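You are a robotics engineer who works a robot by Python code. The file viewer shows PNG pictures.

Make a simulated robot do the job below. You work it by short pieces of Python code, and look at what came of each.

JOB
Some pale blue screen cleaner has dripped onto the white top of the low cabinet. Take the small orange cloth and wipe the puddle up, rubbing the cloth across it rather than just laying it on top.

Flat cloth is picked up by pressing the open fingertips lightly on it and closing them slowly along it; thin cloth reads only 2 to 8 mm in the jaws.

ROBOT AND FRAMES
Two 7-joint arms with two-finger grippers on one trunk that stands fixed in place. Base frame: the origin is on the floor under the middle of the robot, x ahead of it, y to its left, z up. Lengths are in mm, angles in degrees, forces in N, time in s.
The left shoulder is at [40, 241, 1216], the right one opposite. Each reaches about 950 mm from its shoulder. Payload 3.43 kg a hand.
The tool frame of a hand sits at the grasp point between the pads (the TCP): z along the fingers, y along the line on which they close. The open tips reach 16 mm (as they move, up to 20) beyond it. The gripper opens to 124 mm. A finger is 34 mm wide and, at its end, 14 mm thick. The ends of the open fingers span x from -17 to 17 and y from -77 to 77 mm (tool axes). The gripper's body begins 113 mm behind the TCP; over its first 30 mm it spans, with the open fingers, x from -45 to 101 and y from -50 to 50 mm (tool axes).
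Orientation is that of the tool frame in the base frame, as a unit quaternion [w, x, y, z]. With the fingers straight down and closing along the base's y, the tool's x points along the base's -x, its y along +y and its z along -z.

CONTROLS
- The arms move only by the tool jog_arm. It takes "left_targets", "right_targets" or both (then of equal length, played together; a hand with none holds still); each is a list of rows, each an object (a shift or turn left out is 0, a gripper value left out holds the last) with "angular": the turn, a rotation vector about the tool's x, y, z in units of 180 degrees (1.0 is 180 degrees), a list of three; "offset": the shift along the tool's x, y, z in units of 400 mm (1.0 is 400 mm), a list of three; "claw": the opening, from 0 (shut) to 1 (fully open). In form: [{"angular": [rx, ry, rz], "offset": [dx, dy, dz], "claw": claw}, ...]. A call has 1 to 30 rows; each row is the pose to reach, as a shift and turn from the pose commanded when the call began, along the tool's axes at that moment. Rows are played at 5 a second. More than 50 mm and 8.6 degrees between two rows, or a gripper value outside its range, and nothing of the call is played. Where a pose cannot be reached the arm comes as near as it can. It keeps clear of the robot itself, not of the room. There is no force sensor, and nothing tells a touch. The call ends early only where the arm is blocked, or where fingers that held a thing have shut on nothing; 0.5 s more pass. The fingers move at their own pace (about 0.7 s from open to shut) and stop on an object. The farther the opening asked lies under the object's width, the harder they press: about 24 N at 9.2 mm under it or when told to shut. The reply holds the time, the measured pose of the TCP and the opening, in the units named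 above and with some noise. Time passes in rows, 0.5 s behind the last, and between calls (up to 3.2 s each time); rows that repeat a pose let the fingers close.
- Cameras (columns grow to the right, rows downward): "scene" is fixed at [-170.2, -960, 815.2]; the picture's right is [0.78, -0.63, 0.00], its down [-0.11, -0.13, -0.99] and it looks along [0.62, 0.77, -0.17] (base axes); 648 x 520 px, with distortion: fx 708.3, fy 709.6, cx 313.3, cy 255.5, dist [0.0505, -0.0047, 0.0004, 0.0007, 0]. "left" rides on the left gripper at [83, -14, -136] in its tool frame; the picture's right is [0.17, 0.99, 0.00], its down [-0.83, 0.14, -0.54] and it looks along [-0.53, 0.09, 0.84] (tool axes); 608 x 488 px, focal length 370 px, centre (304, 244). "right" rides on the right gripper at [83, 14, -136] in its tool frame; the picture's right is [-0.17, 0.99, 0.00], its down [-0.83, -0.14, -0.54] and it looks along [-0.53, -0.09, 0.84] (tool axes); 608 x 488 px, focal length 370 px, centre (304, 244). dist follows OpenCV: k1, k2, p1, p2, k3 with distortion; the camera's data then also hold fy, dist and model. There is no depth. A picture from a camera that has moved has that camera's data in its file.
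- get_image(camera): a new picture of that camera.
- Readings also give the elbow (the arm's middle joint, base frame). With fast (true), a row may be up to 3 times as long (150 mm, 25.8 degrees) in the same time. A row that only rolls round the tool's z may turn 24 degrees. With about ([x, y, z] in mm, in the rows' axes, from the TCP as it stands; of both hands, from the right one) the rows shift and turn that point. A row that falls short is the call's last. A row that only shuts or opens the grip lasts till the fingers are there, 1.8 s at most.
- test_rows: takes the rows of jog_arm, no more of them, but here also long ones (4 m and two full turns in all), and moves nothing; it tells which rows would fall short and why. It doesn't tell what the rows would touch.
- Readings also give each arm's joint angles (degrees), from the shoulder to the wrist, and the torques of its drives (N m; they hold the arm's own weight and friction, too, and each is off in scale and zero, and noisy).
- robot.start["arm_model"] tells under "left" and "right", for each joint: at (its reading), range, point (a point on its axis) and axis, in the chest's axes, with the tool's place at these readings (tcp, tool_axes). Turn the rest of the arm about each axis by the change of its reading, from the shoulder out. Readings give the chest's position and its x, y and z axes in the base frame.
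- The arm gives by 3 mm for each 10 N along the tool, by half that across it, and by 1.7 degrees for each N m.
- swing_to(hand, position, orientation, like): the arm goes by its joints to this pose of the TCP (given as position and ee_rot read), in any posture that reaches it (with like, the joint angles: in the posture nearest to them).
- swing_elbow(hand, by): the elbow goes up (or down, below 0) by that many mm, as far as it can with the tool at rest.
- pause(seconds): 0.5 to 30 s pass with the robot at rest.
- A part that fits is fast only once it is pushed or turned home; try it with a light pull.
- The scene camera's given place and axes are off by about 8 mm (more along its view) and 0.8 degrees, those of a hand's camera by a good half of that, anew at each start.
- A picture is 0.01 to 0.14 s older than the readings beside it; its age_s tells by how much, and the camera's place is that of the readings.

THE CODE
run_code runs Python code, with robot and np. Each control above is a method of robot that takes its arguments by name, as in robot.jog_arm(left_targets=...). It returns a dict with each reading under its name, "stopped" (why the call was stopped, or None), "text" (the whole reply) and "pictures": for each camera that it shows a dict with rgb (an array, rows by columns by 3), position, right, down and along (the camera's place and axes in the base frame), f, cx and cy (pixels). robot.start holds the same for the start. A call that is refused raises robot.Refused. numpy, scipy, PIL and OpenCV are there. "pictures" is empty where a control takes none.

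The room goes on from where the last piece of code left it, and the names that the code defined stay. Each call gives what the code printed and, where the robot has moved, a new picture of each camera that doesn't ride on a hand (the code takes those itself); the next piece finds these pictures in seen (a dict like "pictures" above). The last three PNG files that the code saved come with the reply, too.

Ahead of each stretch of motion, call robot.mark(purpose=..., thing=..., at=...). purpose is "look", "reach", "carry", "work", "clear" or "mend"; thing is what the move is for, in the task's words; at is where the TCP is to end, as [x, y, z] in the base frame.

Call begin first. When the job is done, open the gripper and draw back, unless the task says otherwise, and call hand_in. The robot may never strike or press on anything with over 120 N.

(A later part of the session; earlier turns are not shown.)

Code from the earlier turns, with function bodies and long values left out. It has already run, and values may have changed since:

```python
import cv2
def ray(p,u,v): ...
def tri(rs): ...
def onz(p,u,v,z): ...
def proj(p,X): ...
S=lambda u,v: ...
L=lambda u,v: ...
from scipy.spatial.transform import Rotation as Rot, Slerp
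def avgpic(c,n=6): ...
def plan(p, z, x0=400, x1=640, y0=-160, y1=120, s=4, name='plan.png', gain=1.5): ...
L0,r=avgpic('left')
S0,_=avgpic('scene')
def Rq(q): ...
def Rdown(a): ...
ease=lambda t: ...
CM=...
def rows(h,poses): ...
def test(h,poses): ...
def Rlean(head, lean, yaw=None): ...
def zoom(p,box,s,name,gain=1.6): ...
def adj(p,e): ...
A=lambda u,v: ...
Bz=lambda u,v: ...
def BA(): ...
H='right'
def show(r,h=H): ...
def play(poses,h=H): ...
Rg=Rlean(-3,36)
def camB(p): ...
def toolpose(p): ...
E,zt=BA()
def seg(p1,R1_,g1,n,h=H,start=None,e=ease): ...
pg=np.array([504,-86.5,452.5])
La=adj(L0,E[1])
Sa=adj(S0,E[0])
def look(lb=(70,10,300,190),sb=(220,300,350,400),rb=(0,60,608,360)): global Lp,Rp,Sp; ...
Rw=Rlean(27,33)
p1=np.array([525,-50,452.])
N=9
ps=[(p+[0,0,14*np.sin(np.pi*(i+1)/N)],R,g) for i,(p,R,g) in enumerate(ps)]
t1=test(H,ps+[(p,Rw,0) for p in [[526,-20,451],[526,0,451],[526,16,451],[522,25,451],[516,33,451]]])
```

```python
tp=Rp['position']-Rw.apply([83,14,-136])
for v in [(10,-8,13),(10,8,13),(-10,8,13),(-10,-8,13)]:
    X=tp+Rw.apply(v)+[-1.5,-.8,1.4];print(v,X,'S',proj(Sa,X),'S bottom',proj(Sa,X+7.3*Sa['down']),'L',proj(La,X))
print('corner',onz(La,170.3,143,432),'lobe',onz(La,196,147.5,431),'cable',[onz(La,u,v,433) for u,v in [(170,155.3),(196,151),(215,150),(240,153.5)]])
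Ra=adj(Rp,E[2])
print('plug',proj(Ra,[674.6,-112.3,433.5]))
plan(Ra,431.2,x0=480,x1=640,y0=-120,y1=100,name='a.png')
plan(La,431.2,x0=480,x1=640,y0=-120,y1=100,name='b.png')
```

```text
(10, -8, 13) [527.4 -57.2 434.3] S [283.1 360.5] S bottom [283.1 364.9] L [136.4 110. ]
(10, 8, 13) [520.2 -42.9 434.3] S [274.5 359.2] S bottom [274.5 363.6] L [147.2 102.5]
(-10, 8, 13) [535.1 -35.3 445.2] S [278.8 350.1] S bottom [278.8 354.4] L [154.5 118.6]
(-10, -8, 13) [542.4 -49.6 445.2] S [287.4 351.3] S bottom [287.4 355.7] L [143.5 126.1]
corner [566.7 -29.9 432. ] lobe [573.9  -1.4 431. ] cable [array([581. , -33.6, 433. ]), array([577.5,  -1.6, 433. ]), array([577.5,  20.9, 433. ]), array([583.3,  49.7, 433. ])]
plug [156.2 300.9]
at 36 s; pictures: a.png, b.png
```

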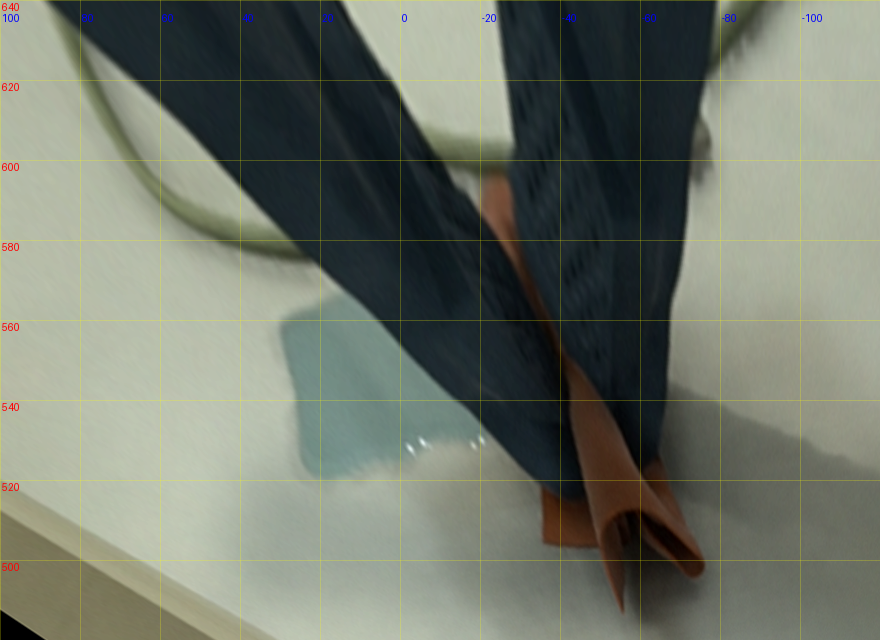

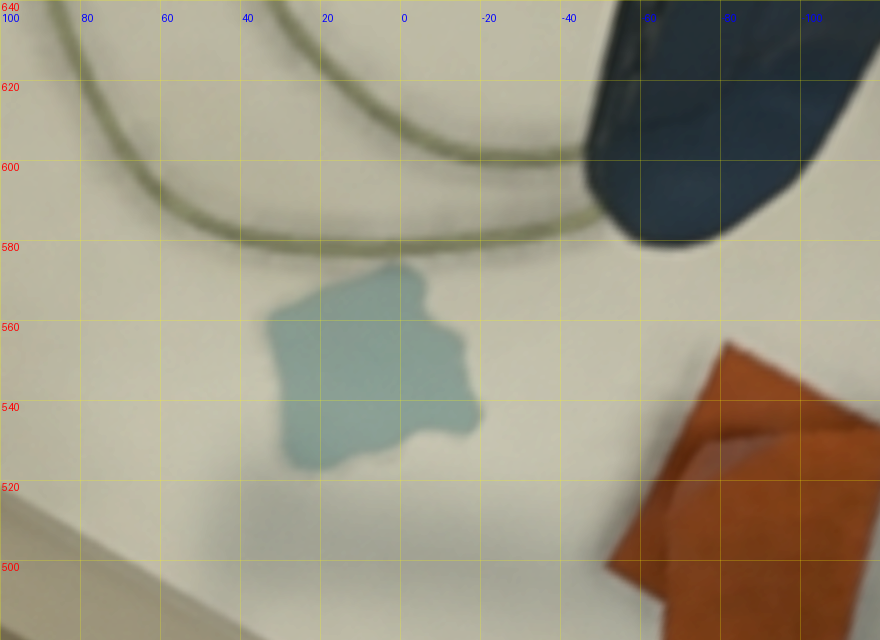

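```python
from scipy.interpolate import PchipInterpolator
def stroke(way,n,R=None):
    way=np.array(way,float);s=np.r_[0,np.cumsum(np.linalg.norm(np.diff(way,axis=0),axis=1))]
    f=PchipInterpolator(s/s[-1],way)
    return [(f((1-np.cos(np.pi*i/n))/2),R if R is not None else Rw,0) for i in range(1,n+1)]
z=450.5
ps=stroke([CM[H]['p'],[530.5,-35,z],[530.5,6,z],[527,18,z],[518,31,z]],10)+stroke([[518,31,z],[527,18,z],[530.5,6,z],[530.5,-30,z],[530,-52,z]],10)
t1=test(H,ps);print(t1)
if 'every row' in t1:
    robot.mark(purpose='work',thing='puddle of screen cleaner',at=ps[-1][0].tolist())
    r=play(ps);look()
```

```text
every row is in reach
stopped None t 40.8
  position [529.5, -49.0, 452.0]
  ee_rot [0.278, -0.224, 0.932, 0.068]
  gripper_width 2.2
  joint angles [26.5, 4.7, -65.8, 36.2, 19.5, -20.4, 34.6]
  joint torques [11.84, -0.03, 4.63, 3.46, -0.24, -0.25, -0.09]
  elbow [214.2, -243.5, 893.4]
  cmd [530.  -52.  450.5]
tcp by camera [531.3 -49.5 451.3] [0.12, -0.25, -0.05]
at 41 s; pictures: scene, a.png, b.png, c.png
```

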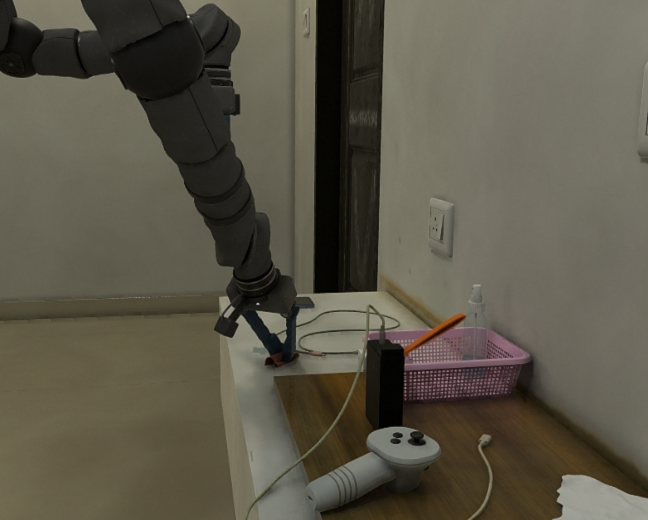

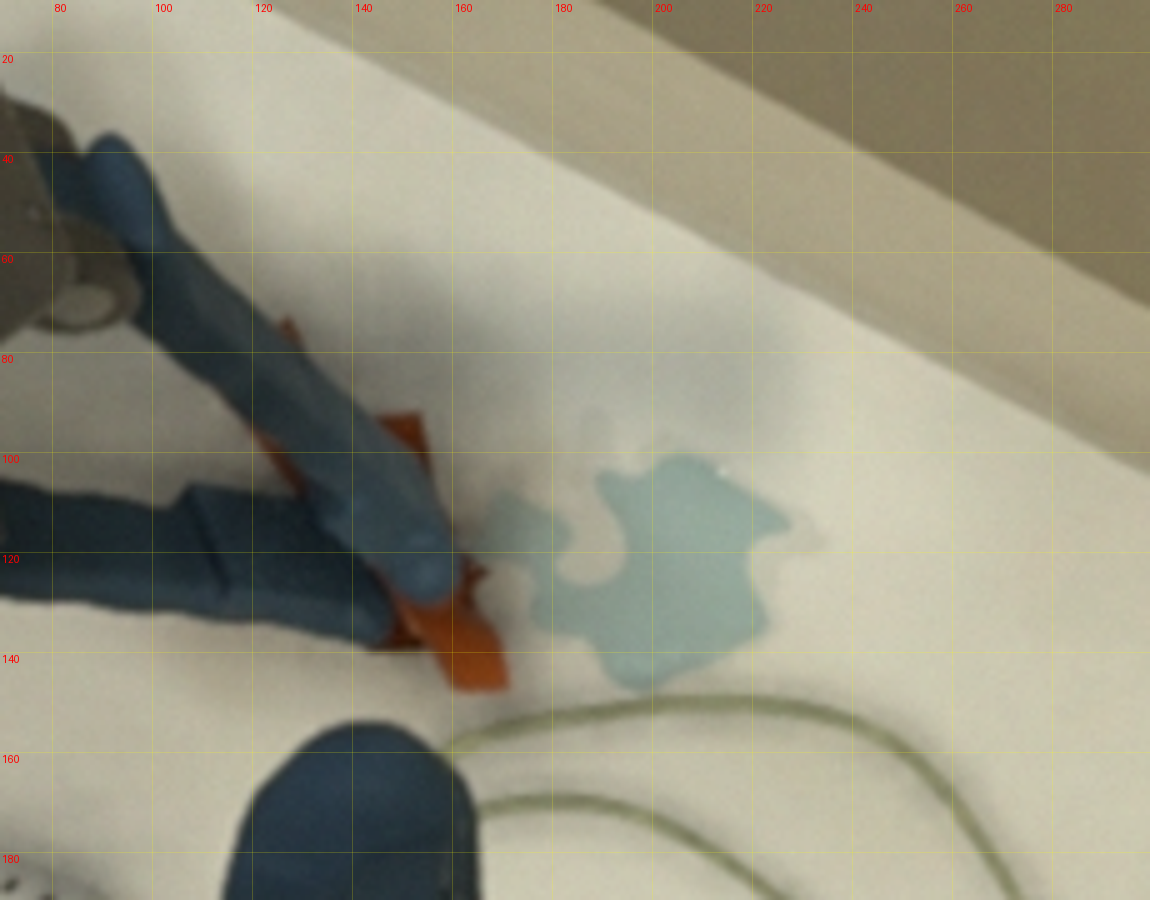

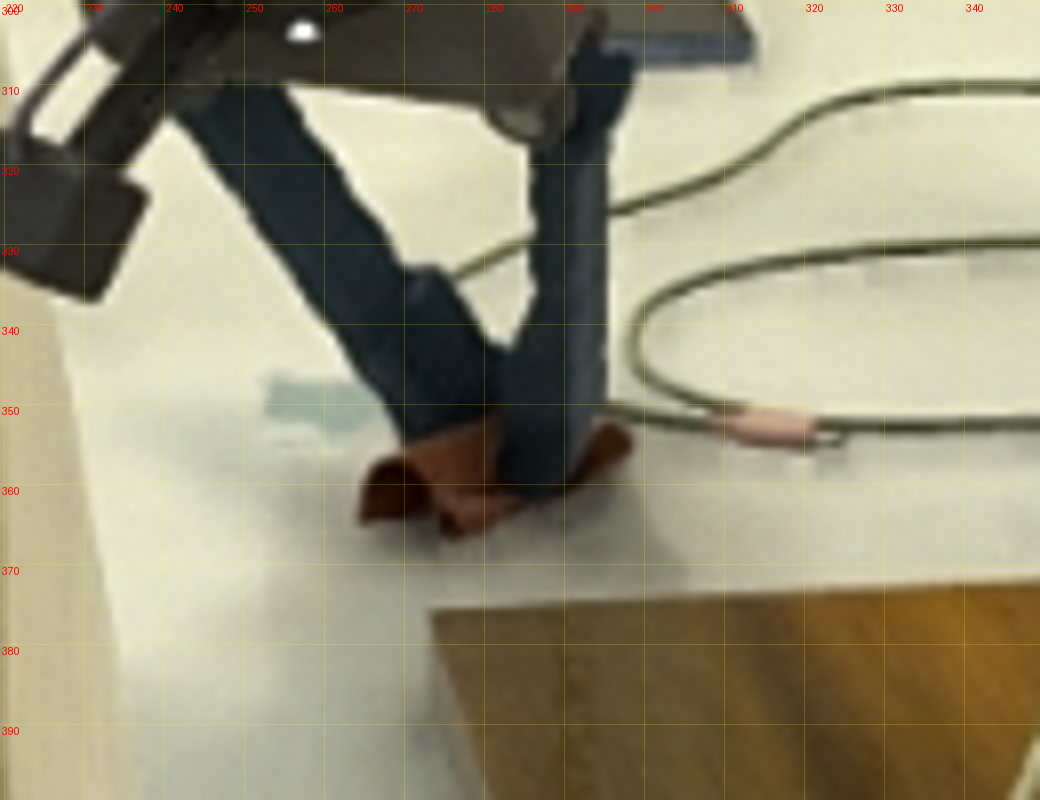

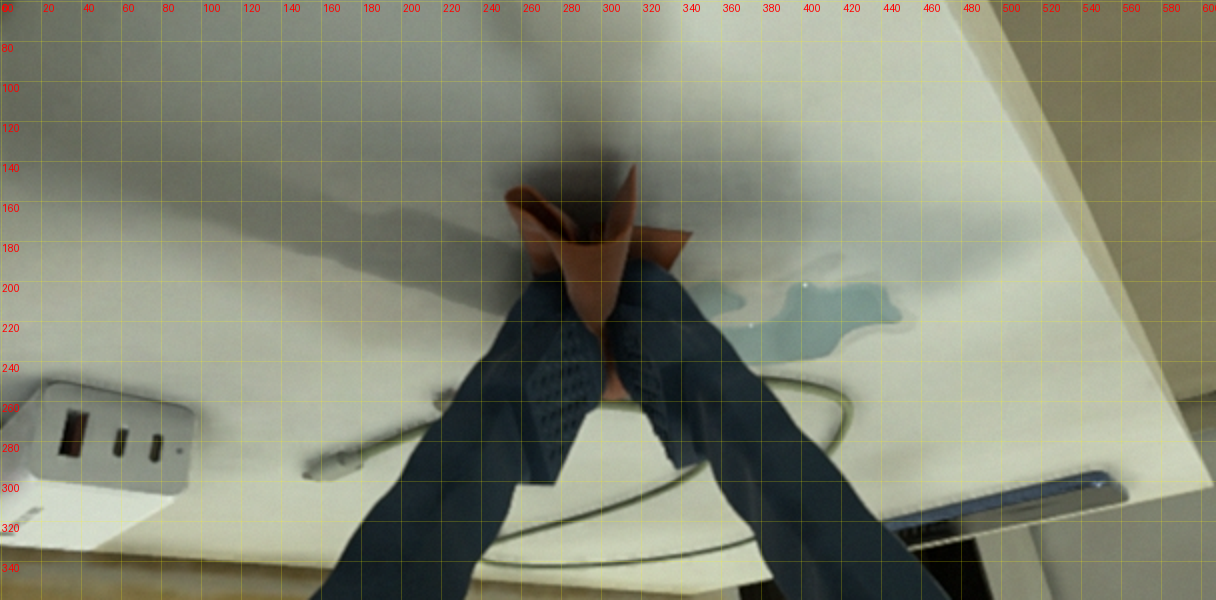

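```python
Lp,_=avgpic('left',4);Sp,_=avgpic('scene',3);Rp,_=avgpic('right',3)
Ra=adj(Rp,E[2])
for n,o in {'c3':[(La,144,139.5),(Sa,298,355)],'c1':[(La,127,73),(Sa,264.5,364.7),(Ra,317,141)],'c5':[(La,153.5,92),(Ra,346,175.5)],'c2':[(Sa,276,366.5),(Ra,258,153)],'ridge':[(La,160,147.5),(Ra,304,259.5)],'c4?':[(La,171.3,147.3),(Ra,313,258)]}.items():
    print(n,*tri([ray(*a) for a in o]))
plan(adj(Lp,E[1]),431.2,x0=480,x1=600,y0=-90,y1=70,s=7,name='a.png')
zoom(Rp,(230,120,470,280),5,'b.png',1.9)
zoom(Sp,(245,335,315,375),16,'c.png',1.7)
```

```text
c3 [559.4 -57.  437.2] [0.0, 0.0]
c1 [489.9 -56.3 434.1] [0.4, 0.6, 0.7]
c5 [510.9 -35.  430.3] [0.4, 0.4]
c2 [498.4 -76.2 435.3] [0.0, 0.0]
ridge [566.7 -37.2 446.1] [0.3, 0.3]
c4? [570.1 -28.2 441.9] [2.2, 2.2]
at 41 s; pictures: a.png, b.png, c.png
```

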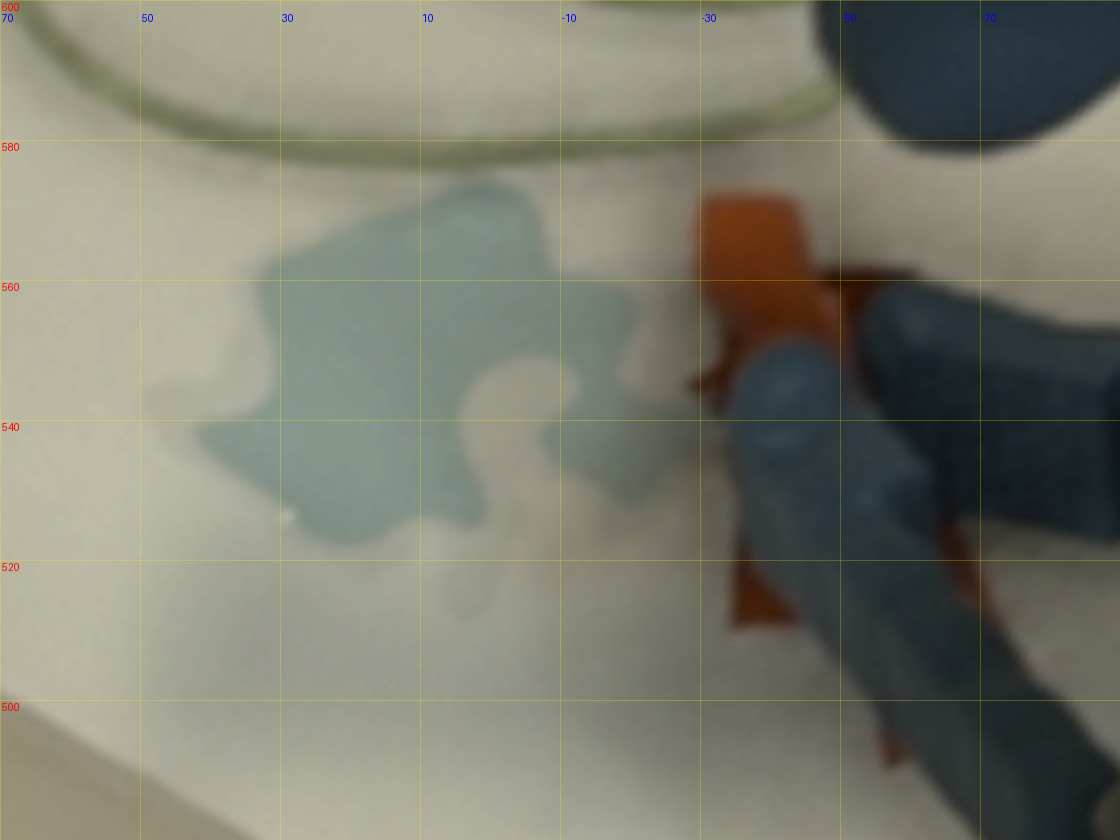

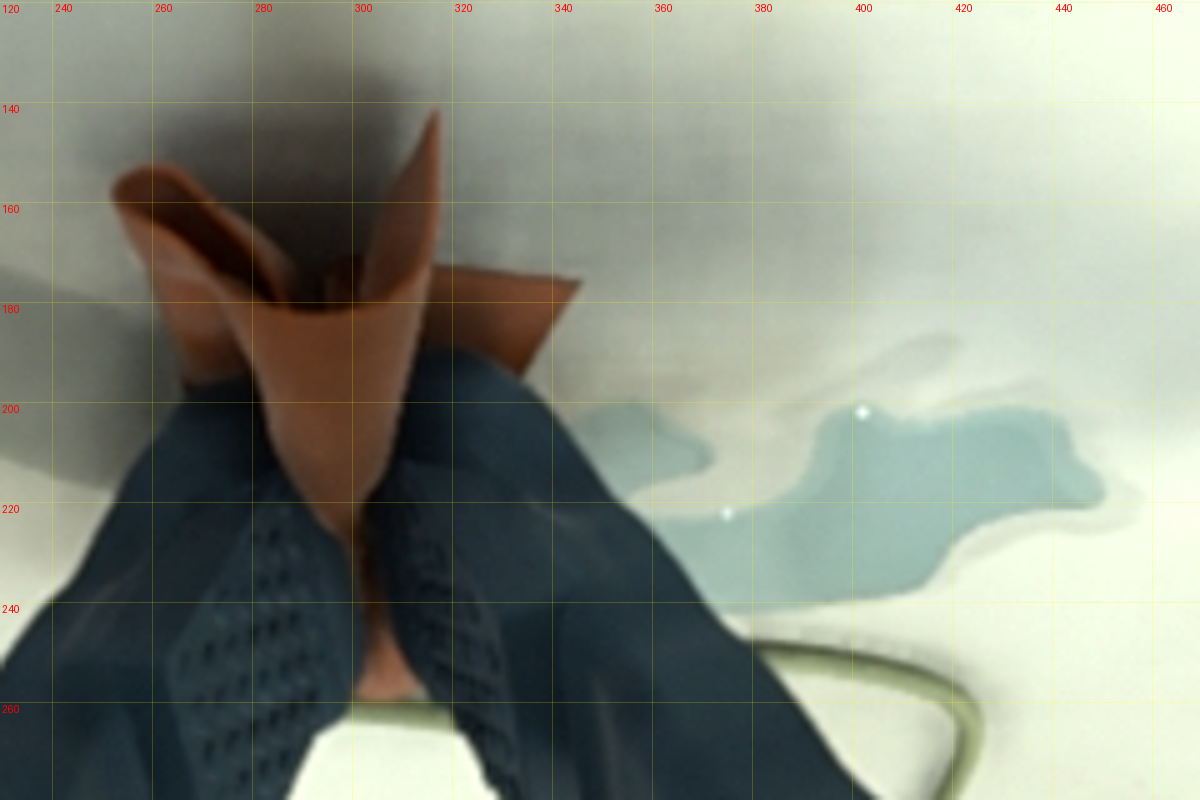

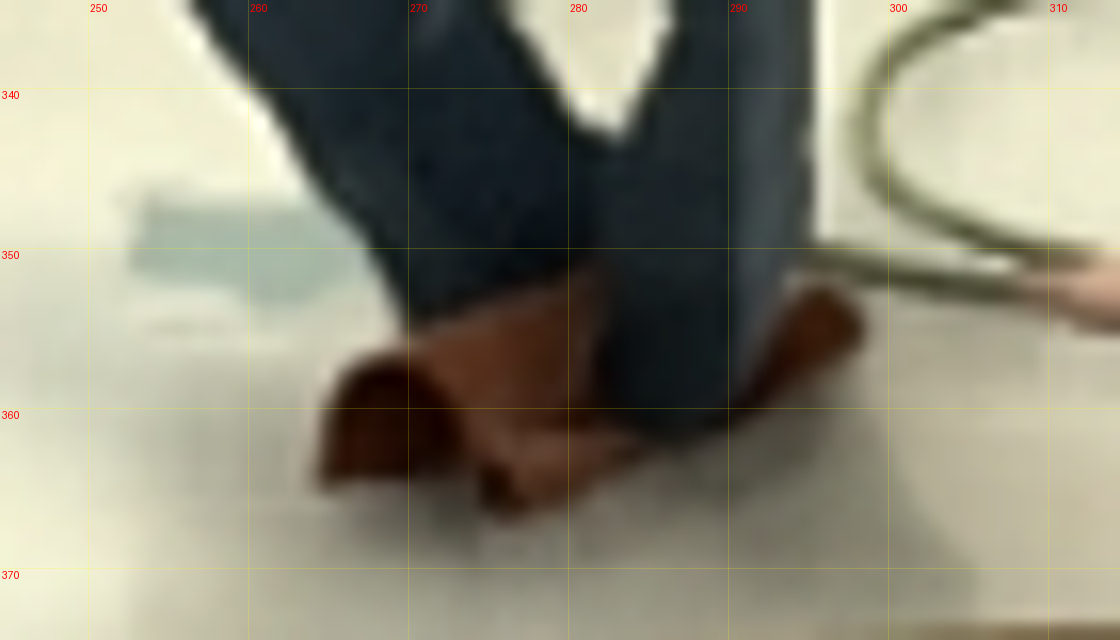

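```python
Rw2=Rlean(27,25);z=450.2
def blend(ps,R0_,R1_,n):
    sl=Slerp([0,1],Rot.concatenate([R0_,R1_]))
    return [(p,sl(ease(min(1,(i+1)/n))),g) for i,(p,R,g) in enumerate(ps)]
for e,m in [([518,20,z],[526,6,z]),([515,20,z],[524,5,z]),([512,20,z],[522,4,z]),([509,19,z],[520,2,z])]:
    ps=stroke([CM[H]['p'],[530,-35,z],[529.5,-14,z],m,e],15,Rw2)+stroke([e,m,[529.5,-14,z],[530,-35,z],[530,-55,z]],15,Rw2)
    ps=blend(ps,Rw,Rw2,4)
    t1=test(H,ps);print(e,t1)
    if 'every row' in t1: break
if 'every row' in t1:
    robot.mark(purpose='work',thing='puddle of screen cleaner',at=ps[-1][0].tolist())
    r=play(ps)
def look2():
    global Lp,Sp,Rp
    Lp,_=avgpic('left',3);Sp,_=avgpic('scene',2);Rp,_=avgpic('right',2)
    plan(adj(Lp,E[1]),431.2,x0=480,x1=600,y0=-90,y1=70,s=7,name='a.png')
    zoom(Rp,(230,120,500,300),4,'b.png',1.7)
    zoom(Sp,(240,330,320,378),12,'c.png',1.6)
    tp,tR=toolpose(Rp);print('tcp by camera',Rp['position']-tR.apply([83,14,-136]),np.degrees((tR*CM[H]['R'].inv()).as_rotvec()).round(2).tolist())
look2()
```

```text
[518, 20, 450.2] every row is in reach
stopped None t 47.8
  position [533.5, -53.1, 450.9]
  ee_rot [0.212, -0.226, 0.949, 0.051]
  gripper_width 2.2
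  joint angles [38.0, 3.5, -96.4, 32.4, 46.8, -23.8, 41.8]
  joint torques [14.01, 1.91, 4.92, 1.59, -0.23, -0.4, -0.1]
  elbow [264.5, -236.2, 925.0]
  cmd [530.  -55.  450.2]
tcp by camera [532.8 -52.2 451.2] [0.09, -0.17, -0.0]
at 48 s; pictures: scene, a.png, b.png, c.png
```

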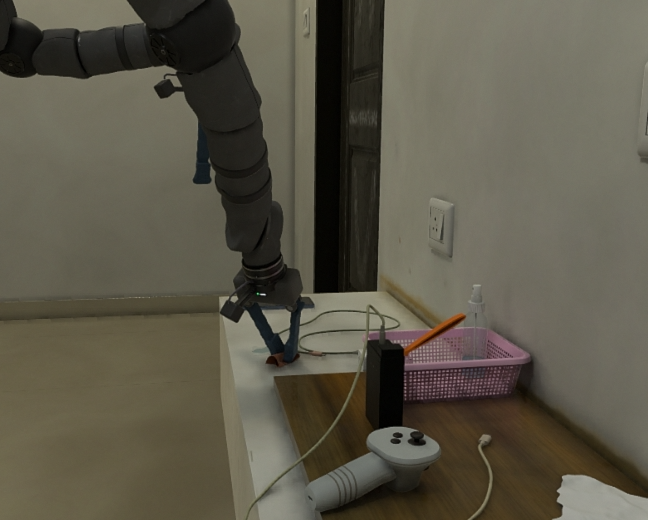

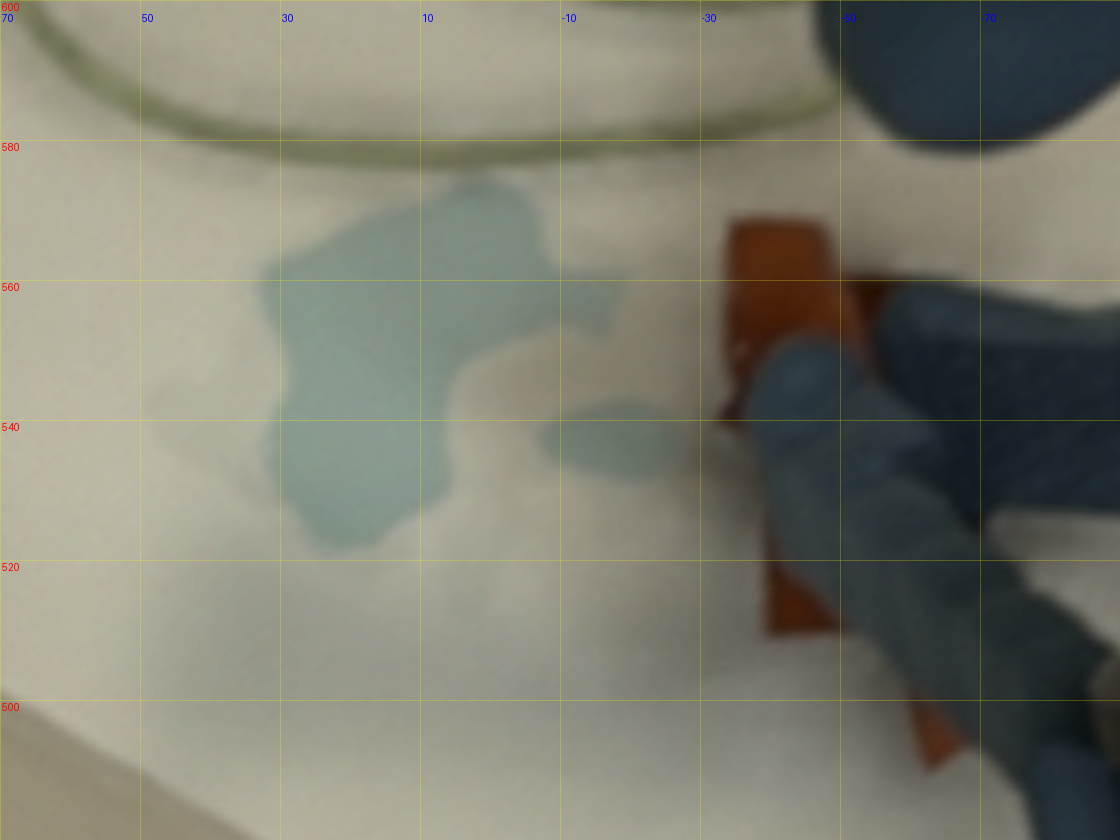

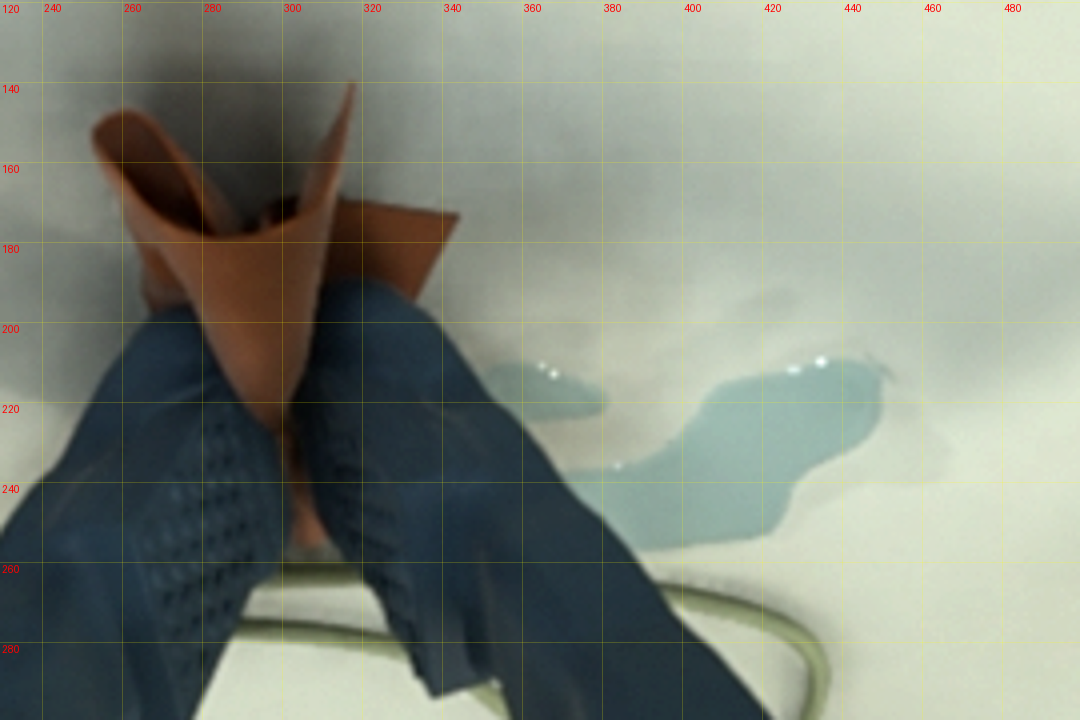

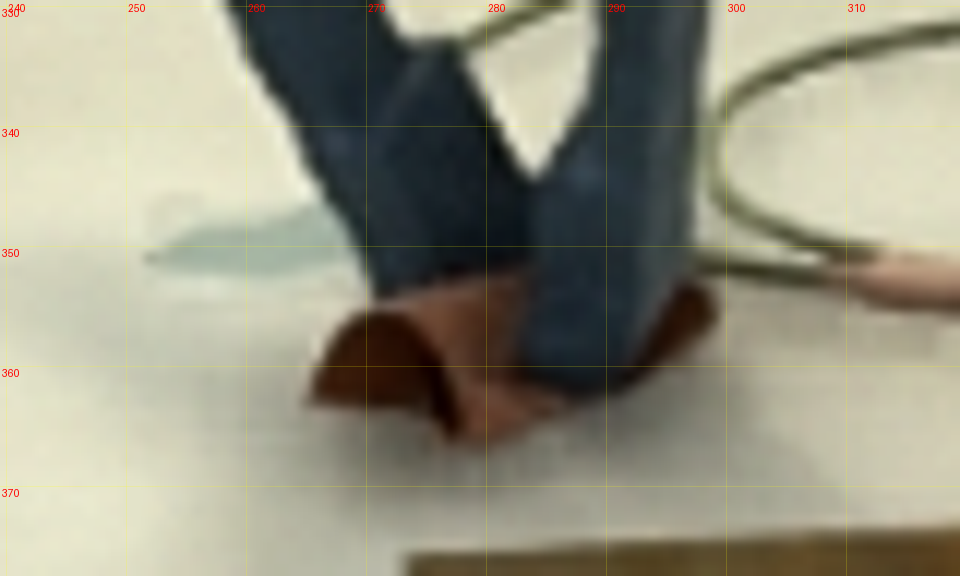

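```python
def rect(p,z=431.2,x0=480,x1=600,y0=-90,y1=70,s=2):
    W=int((y1-y0)*s);Hh=int((x1-x0)*s)
    Y=y1-np.arange(W)/s;X=x1-np.arange(Hh)/s
    G=np.stack([np.repeat(X[:,None],W,1),np.repeat(Y[None],Hh,0),np.full((Hh,W),z)],-1)-p['position']
    d=G@p['along'];u=p['cx']+p['f']*(G@p['right'])/d;v=p['cy']+p['f']*(G@p['down'])/d
    return cv2.remap(p['rgb'].astype(np.float32),u.astype(np.float32),v.astype(np.float32),cv2.INTER_LINEAR),X,Y
def wet(p):
    im,X,Y=rect(adj(p,E[1]));im=cv2.GaussianBlur(im,(0,0),1.5)
    b=np.log((im[...,2]+im[...,1]+2)/(2*im[...,0]+2));b-=np.median(b[20:140,:30])
    m=(b>.08)&(im[...,1]>55)&(Y[None]>-32)
    print('area',m.sum()/4,'tint',b[m].mean().round(3) if m.any() else 0)
    return b
wet(L0);wet(Lp)
Rw3=Rlean(27,28);z=450.3
a=[[534,-36,z],[534,-12,z],[531,4,z],[524,18,z],[517,28,z]]
b=[[517,28,z],[522,10,z],[526,-10,z],[528,-36,z]]
c=[[528,-36,z],[531,-12,z],[530,4,z],[524,18,z],[517,28,z]]
ps1=blend(stroke([CM[H]['p']]+a,15,Rw3)+stroke(b,14,Rw3),Rw2,Rw3,6)
ps2=stroke(c,14,Rw3)+stroke(a[::-1]+[[534,-55,z]],16,Rw3)
t1=test(H,ps1);t2=test(H,ps2);print(t1,t2)
if 'every row' in t1 and 'every row' in t2:
    robot.mark(purpose='work',thing='puddle of screen cleaner',at=ps2[-1][0].tolist())
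    r=play(ps1)
    if not r['stopped']: r=play(ps2)
    look2();wet(Lp)
```

```text
area 1894.5 tint 0.165
area 1473.75 tint 0.13
every row is in reach every row is in reach
stopped None t 50.3
  position [530.2, 14.2, 450.9]
  ee_rot [0.235, -0.225, 0.944, 0.054]
  gripper_width 2.2
  joint angles [35.6, -12.2, -94.2, 10.0, 51.6, -15.7, 29.4]
  joint torques [9.16, -5.44, 2.86, 3.14, 0.04, 0.27, 0.02]
  elbow [240.5, -133.0, 928.6]
  cmd [528.  -36.  450.3]
clock: 50.3
left_position: [517.2, 132.4, 726.7]
left_ee_rot: [0.0, 0.11, 0.994, 0.0]
left_gripper_width: 123.8
left_joint angles: [35.9, 20.4, -47.9, 87.7, 81.6, -122.6, 73.2]
left_joint torques: [12.18, 0.87, 7.21, 7.4, 0.09, -0.1, -0.06]
left_elbow: [261.0, 347.4, 942.9]
right_position: [530.2, 14.2, 450.9]
right_ee_rot: [0.235, -0.225, 0.944, 0.054]
right_gripper_width: 2.2
right_joint angles: [35.6, -12.2, -94.2, 10.0, 51.6, -15.7, 29.4]
right_joint torques: [9.16, -5.44, 2.86, 3.14, 0.04, 0.27, 0.02]
right_elbow: [240.5, -133.0, 928.6]
right hand out of reach, approached as far as the arm can: row 12 (row 12: the arm would meet the robot's body; short by 8.0 mm and 0.0 degrees)
right joints allow a turn about the tool's z of: [0.0, -220.0]
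chest position: [-1.1, 0.1, 1216.6]
chest axes: [[1.0, 0.0, 0.0003], [0.0, 1.0, 0.0], [-0.0003, 0.0, 1.0]]
stopped None t 52.0
  position [529.4, 17.8, 451.7]
  ee_rot [0.235, -0.225, 0.944, 0.055]
  gripper_width 2.2
  joint angles [35.6, -12.2, -94.6, 10.6, 50.2, -16.0, 31.3]
  joint torques [10.45, -5.66, 3.42, 3.45, 0.0, 0.19, 0.05]
  elbow [243.2, -135.0, 924.6]
  cmd [534.  -55.  450.3]
clock: 52.0
left_position: [517.2, 132.4, 726.7]
left_ee_rot: [0.0, 0.11, 0.994, 0.0]
left_gripper_width: 123.8
left_joint angles: [35.9, 20.4, -47.9, 87.7, 81.6, -122.6, 73.2]
left_joint torques: [12.54, 0.45, 7.18, 6.82, 0.13, 0.0, -0.1]
left_elbow: [261.0, 347.4, 942.9]
right_position: [529.4, 17.8, 451.7]
right_ee_rot: [0.235, -0.225, 0.944, 0.055]
right_gripper_width: 2.2
right_joint angles: [35.6, -12.2, -94.6, 10.6, 50.2, -16.0, 31.3]
right_joint torques: [10.45, -5.66, 3.42, 3.45, 0.0, 0.19, 0.05]
right_elbow: [243.2, -135.0, 924.6]
right hand out of reach, approached as far as the arm can: row 3 (row 3: the arm is stretched; short by 5.0 mm and 0.0 degrees)
right joints allow a turn about the tool's z of: [0.0, -220.0]
chest position: [-1.0, 0.0, 1216.6]
chest axes: [[1.0, 0.0, 0.0002], [0.0, 1.0, 0.0001], [-0.0002, -0.0001, 1.0]]
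tcp by camera [528.3  16.9 451.2] [-0.29, -0.02, -0.21]
area 266.25 tint 0.114
at 52 s; pictures: scene, a.png, b.png, c.png
```

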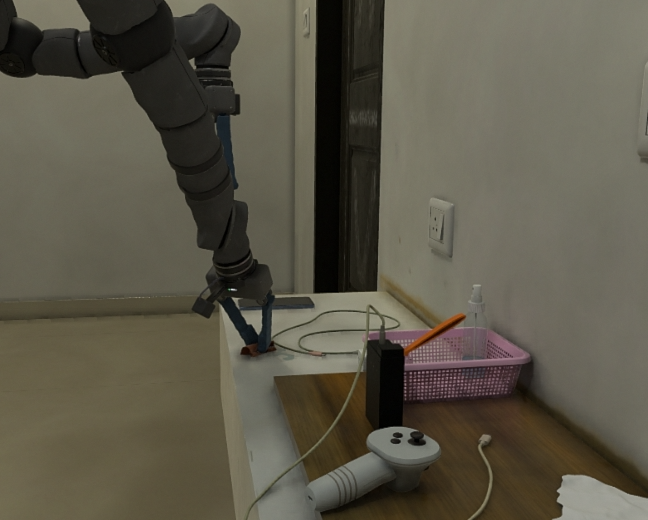

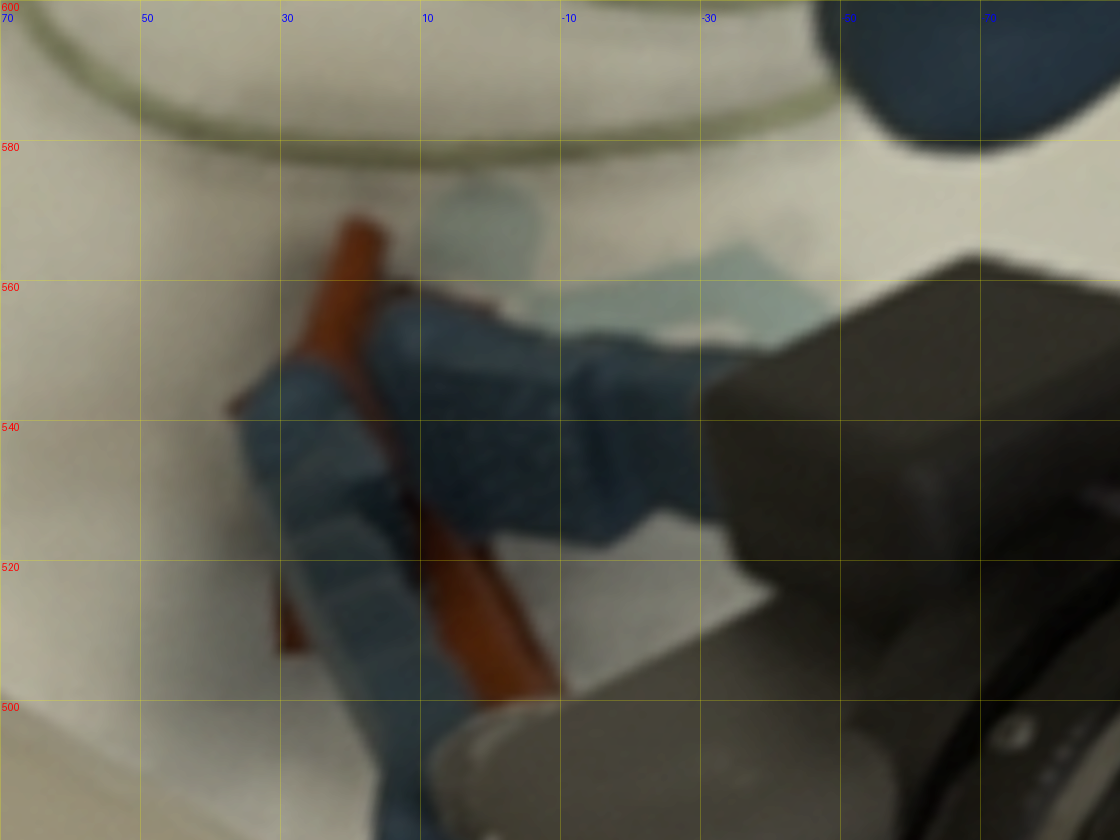

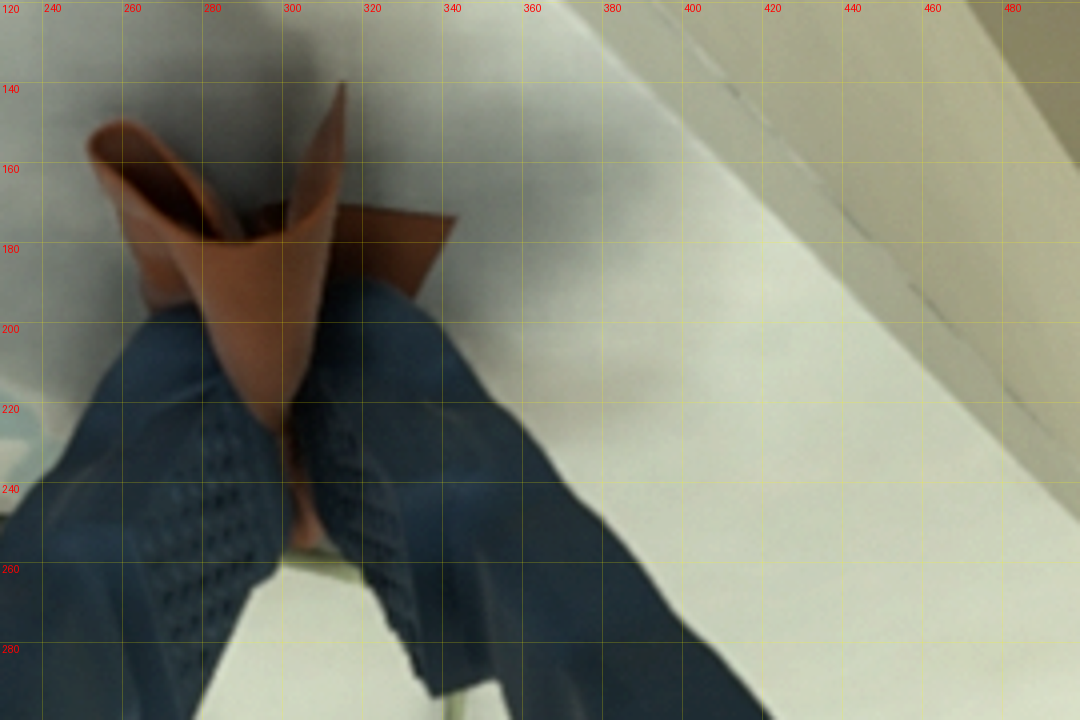

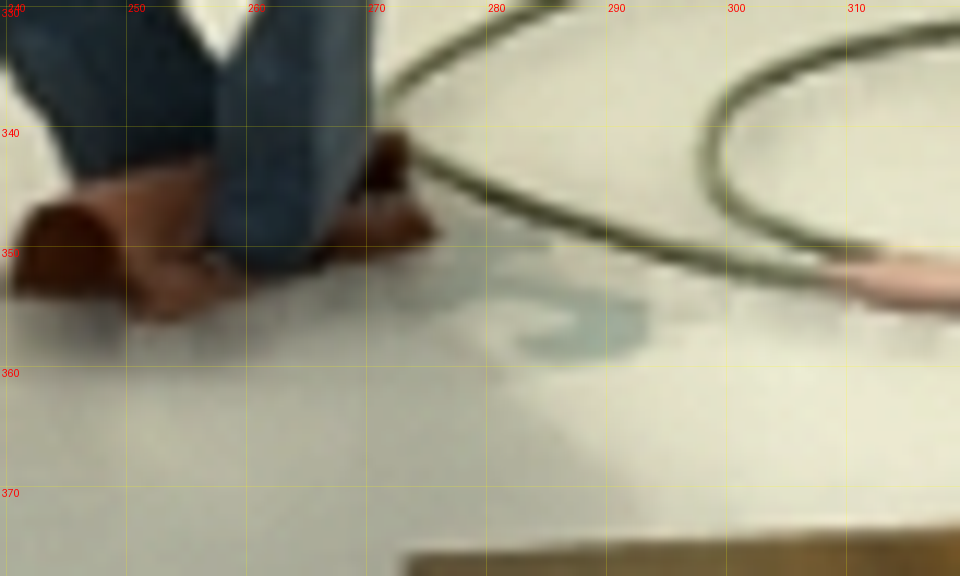

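```python
CM[H]['p']=np.array([527,16,450.3])
def play(poses,h=H):
    r=robot.jog_arm(**{h+'_targets':rows(h,poses)})
    c=CM[h];c['p']=np.array(poses[-1][0],float);c['R']=poses[-1][1];c['g']=poses[-1][2]
    show(r,h)
    r['bad']=bool(r['stopped'] or 'short' in r['text'] or 'out of reach' in r['text'])
    if r['bad']:
        print([l for l in r['text'].split('\n') if 'reach' in l or 'stop' in l]);c['p'][:2]=np.array(r[h+'_position'])[:2]-[2,1.5]
    print('  cmd',c['p'])
    return r
Rw3=Rlean(27,29);z=450.3
ps=stroke([CM[H]['p'],[529,4,z],[533,-14,z],[534,-34,z]],10,Rw3)+stroke([[534,-34,z],[534,-16,z],[527,4,z],[517,22,z]],10,Rw3)+stroke([[517,22,z],[521,4,z],[526,-20,z],[528,-45,z]],10,Rw3)
ps=blend(ps,CM[H]['R'],Rw3,4)
t1=test(H,ps);print(t1)
if 'every row' in t1:
    robot.mark(purpose='work',thing='puddle of screen cleaner',at=[531,-68,z])
    r=play(ps)
    if not r['bad']:
        ps=stroke([[528,-45,z],[531,-18,z],[526,4,z],[517,22,z]],12,Rw3)+stroke([[517,22,z],[527,4,z],[534,-16,z],[534,-40,z],[531,-68,z]],18,Rw3)
        r=play(ps)
    look2();wet(Lp)
```

```text
every row is in reach
stopped None t 58.4
  position [526.2, -43.0, 451.3]
  ee_rot [0.245, -0.225, 0.941, 0.057]
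  gripper_width 2.2
  joint angles [36.3, 4.7, -95.4, 35.7, 30.5, -22.0, 55.2]
  joint torques [14.42, 0.45, 5.83, 3.23, -0.27, 0.05, -0.09]
  elbow [255.4, -241.5, 918.9]
  cmd [528.  -45.  450.3]
stopped None t 64.7
  position [528.8, -64.2, 451.5]
  ee_rot [0.245, -0.226, 0.941, 0.058]
  gripper_width 2.2
  joint angles [36.3, 7.6, -94.9, 37.9, 31.0, -21.4, 53.8]
  joint torques [13.94, 1.15, 5.28, 2.79, -0.18, -0.04, -0.07]
  elbow [256.7, -258.8, 918.0]
  cmd [531.  -68.  450.3]
tcp by camera [528.6 -65.5 450. ] [-0.16, -0.18, -0.16]
area 1383.5 tint 0.123
at 65 s; pictures: scene, a.png, b.png, c.png
```

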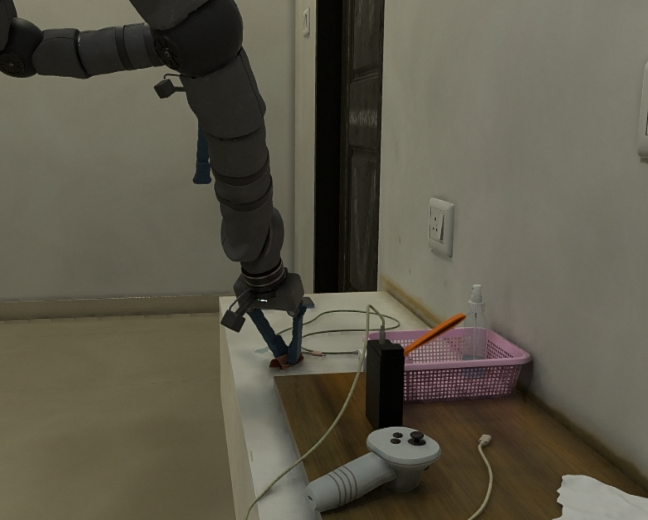

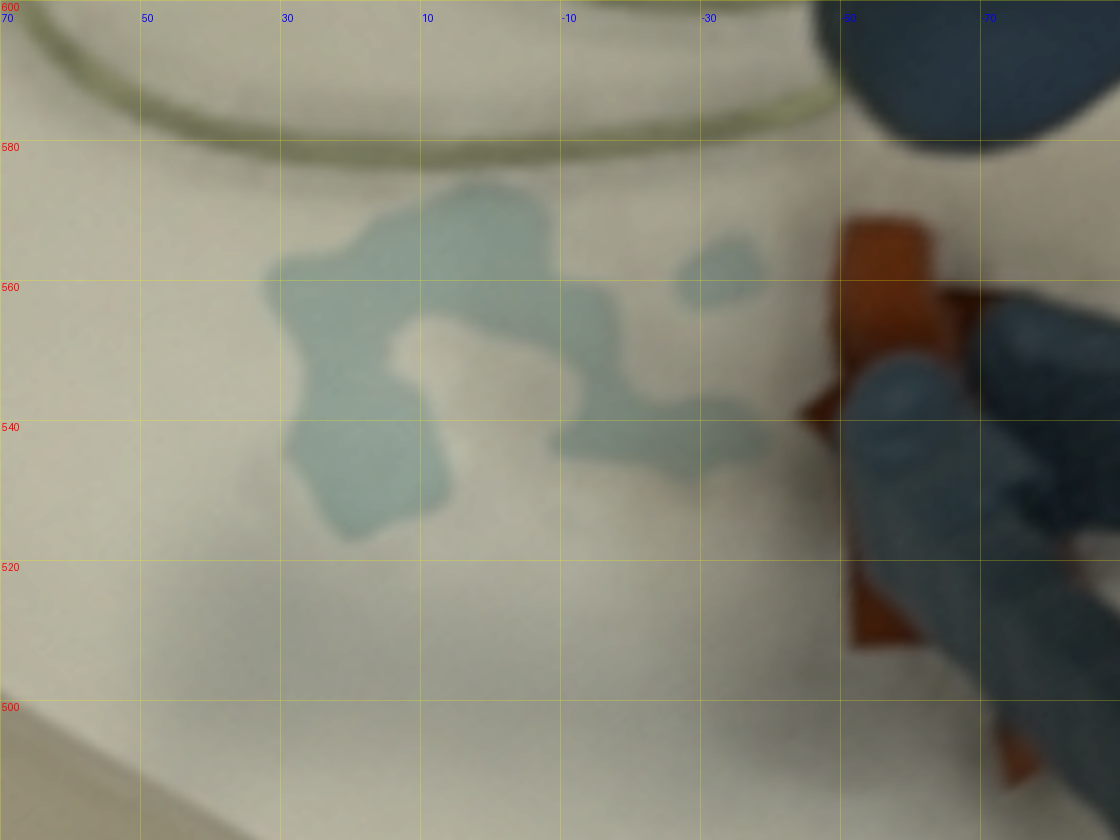

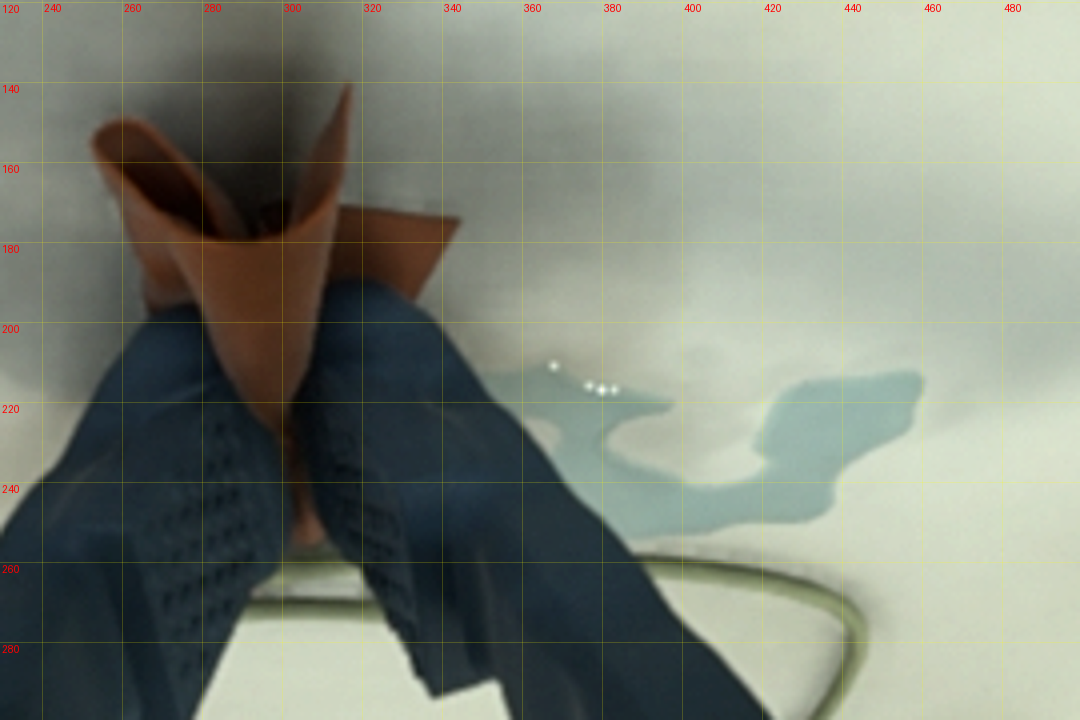

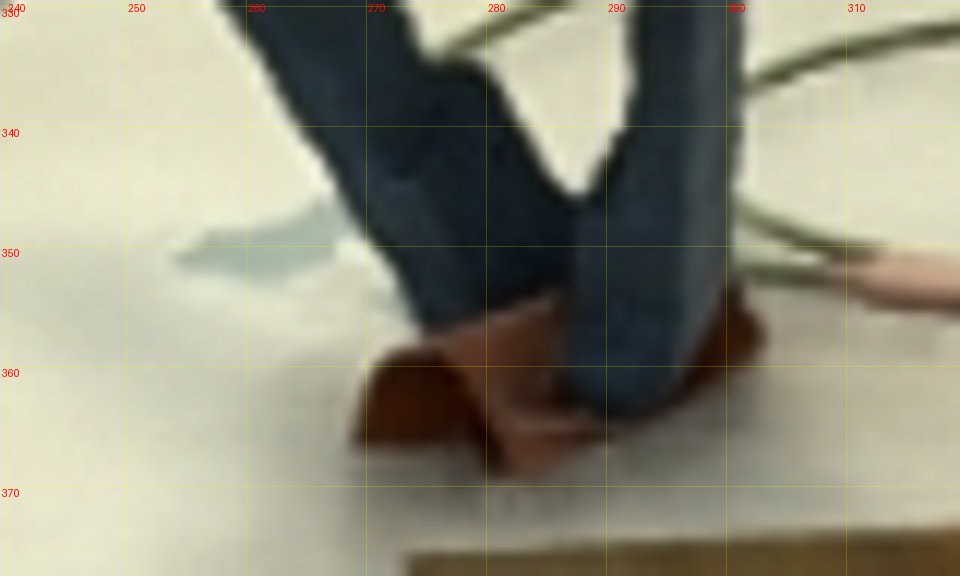

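```python
Lq,_=avgpic('left',10);hist=[L0,Lq]
def tint(p):
    im,X,Y=rect(adj(p,E[1]),s=4);im=cv2.GaussianBlur(im,(0,0),3)
    b=np.log((im[...,2]+im[...,1]+2)/(2*im[...,0]+2));b-=np.median(b[40:280,:60]);return b
def tintimg(ps,name='t.png'):
    o=np.hstack([cv2.applyColorMap(np.clip((tint(p)+.02)/.22*255,0,255).astype(np.uint8),cv2.COLORMAP_TURBO) for p in ps]);cv2.imwrite(name,o)
tintimg(hist)
zoom(Lq,(90,60,260,170),7,'a.png',1.8)
```

```text
at 65 s; pictures: t.png, a.png
```

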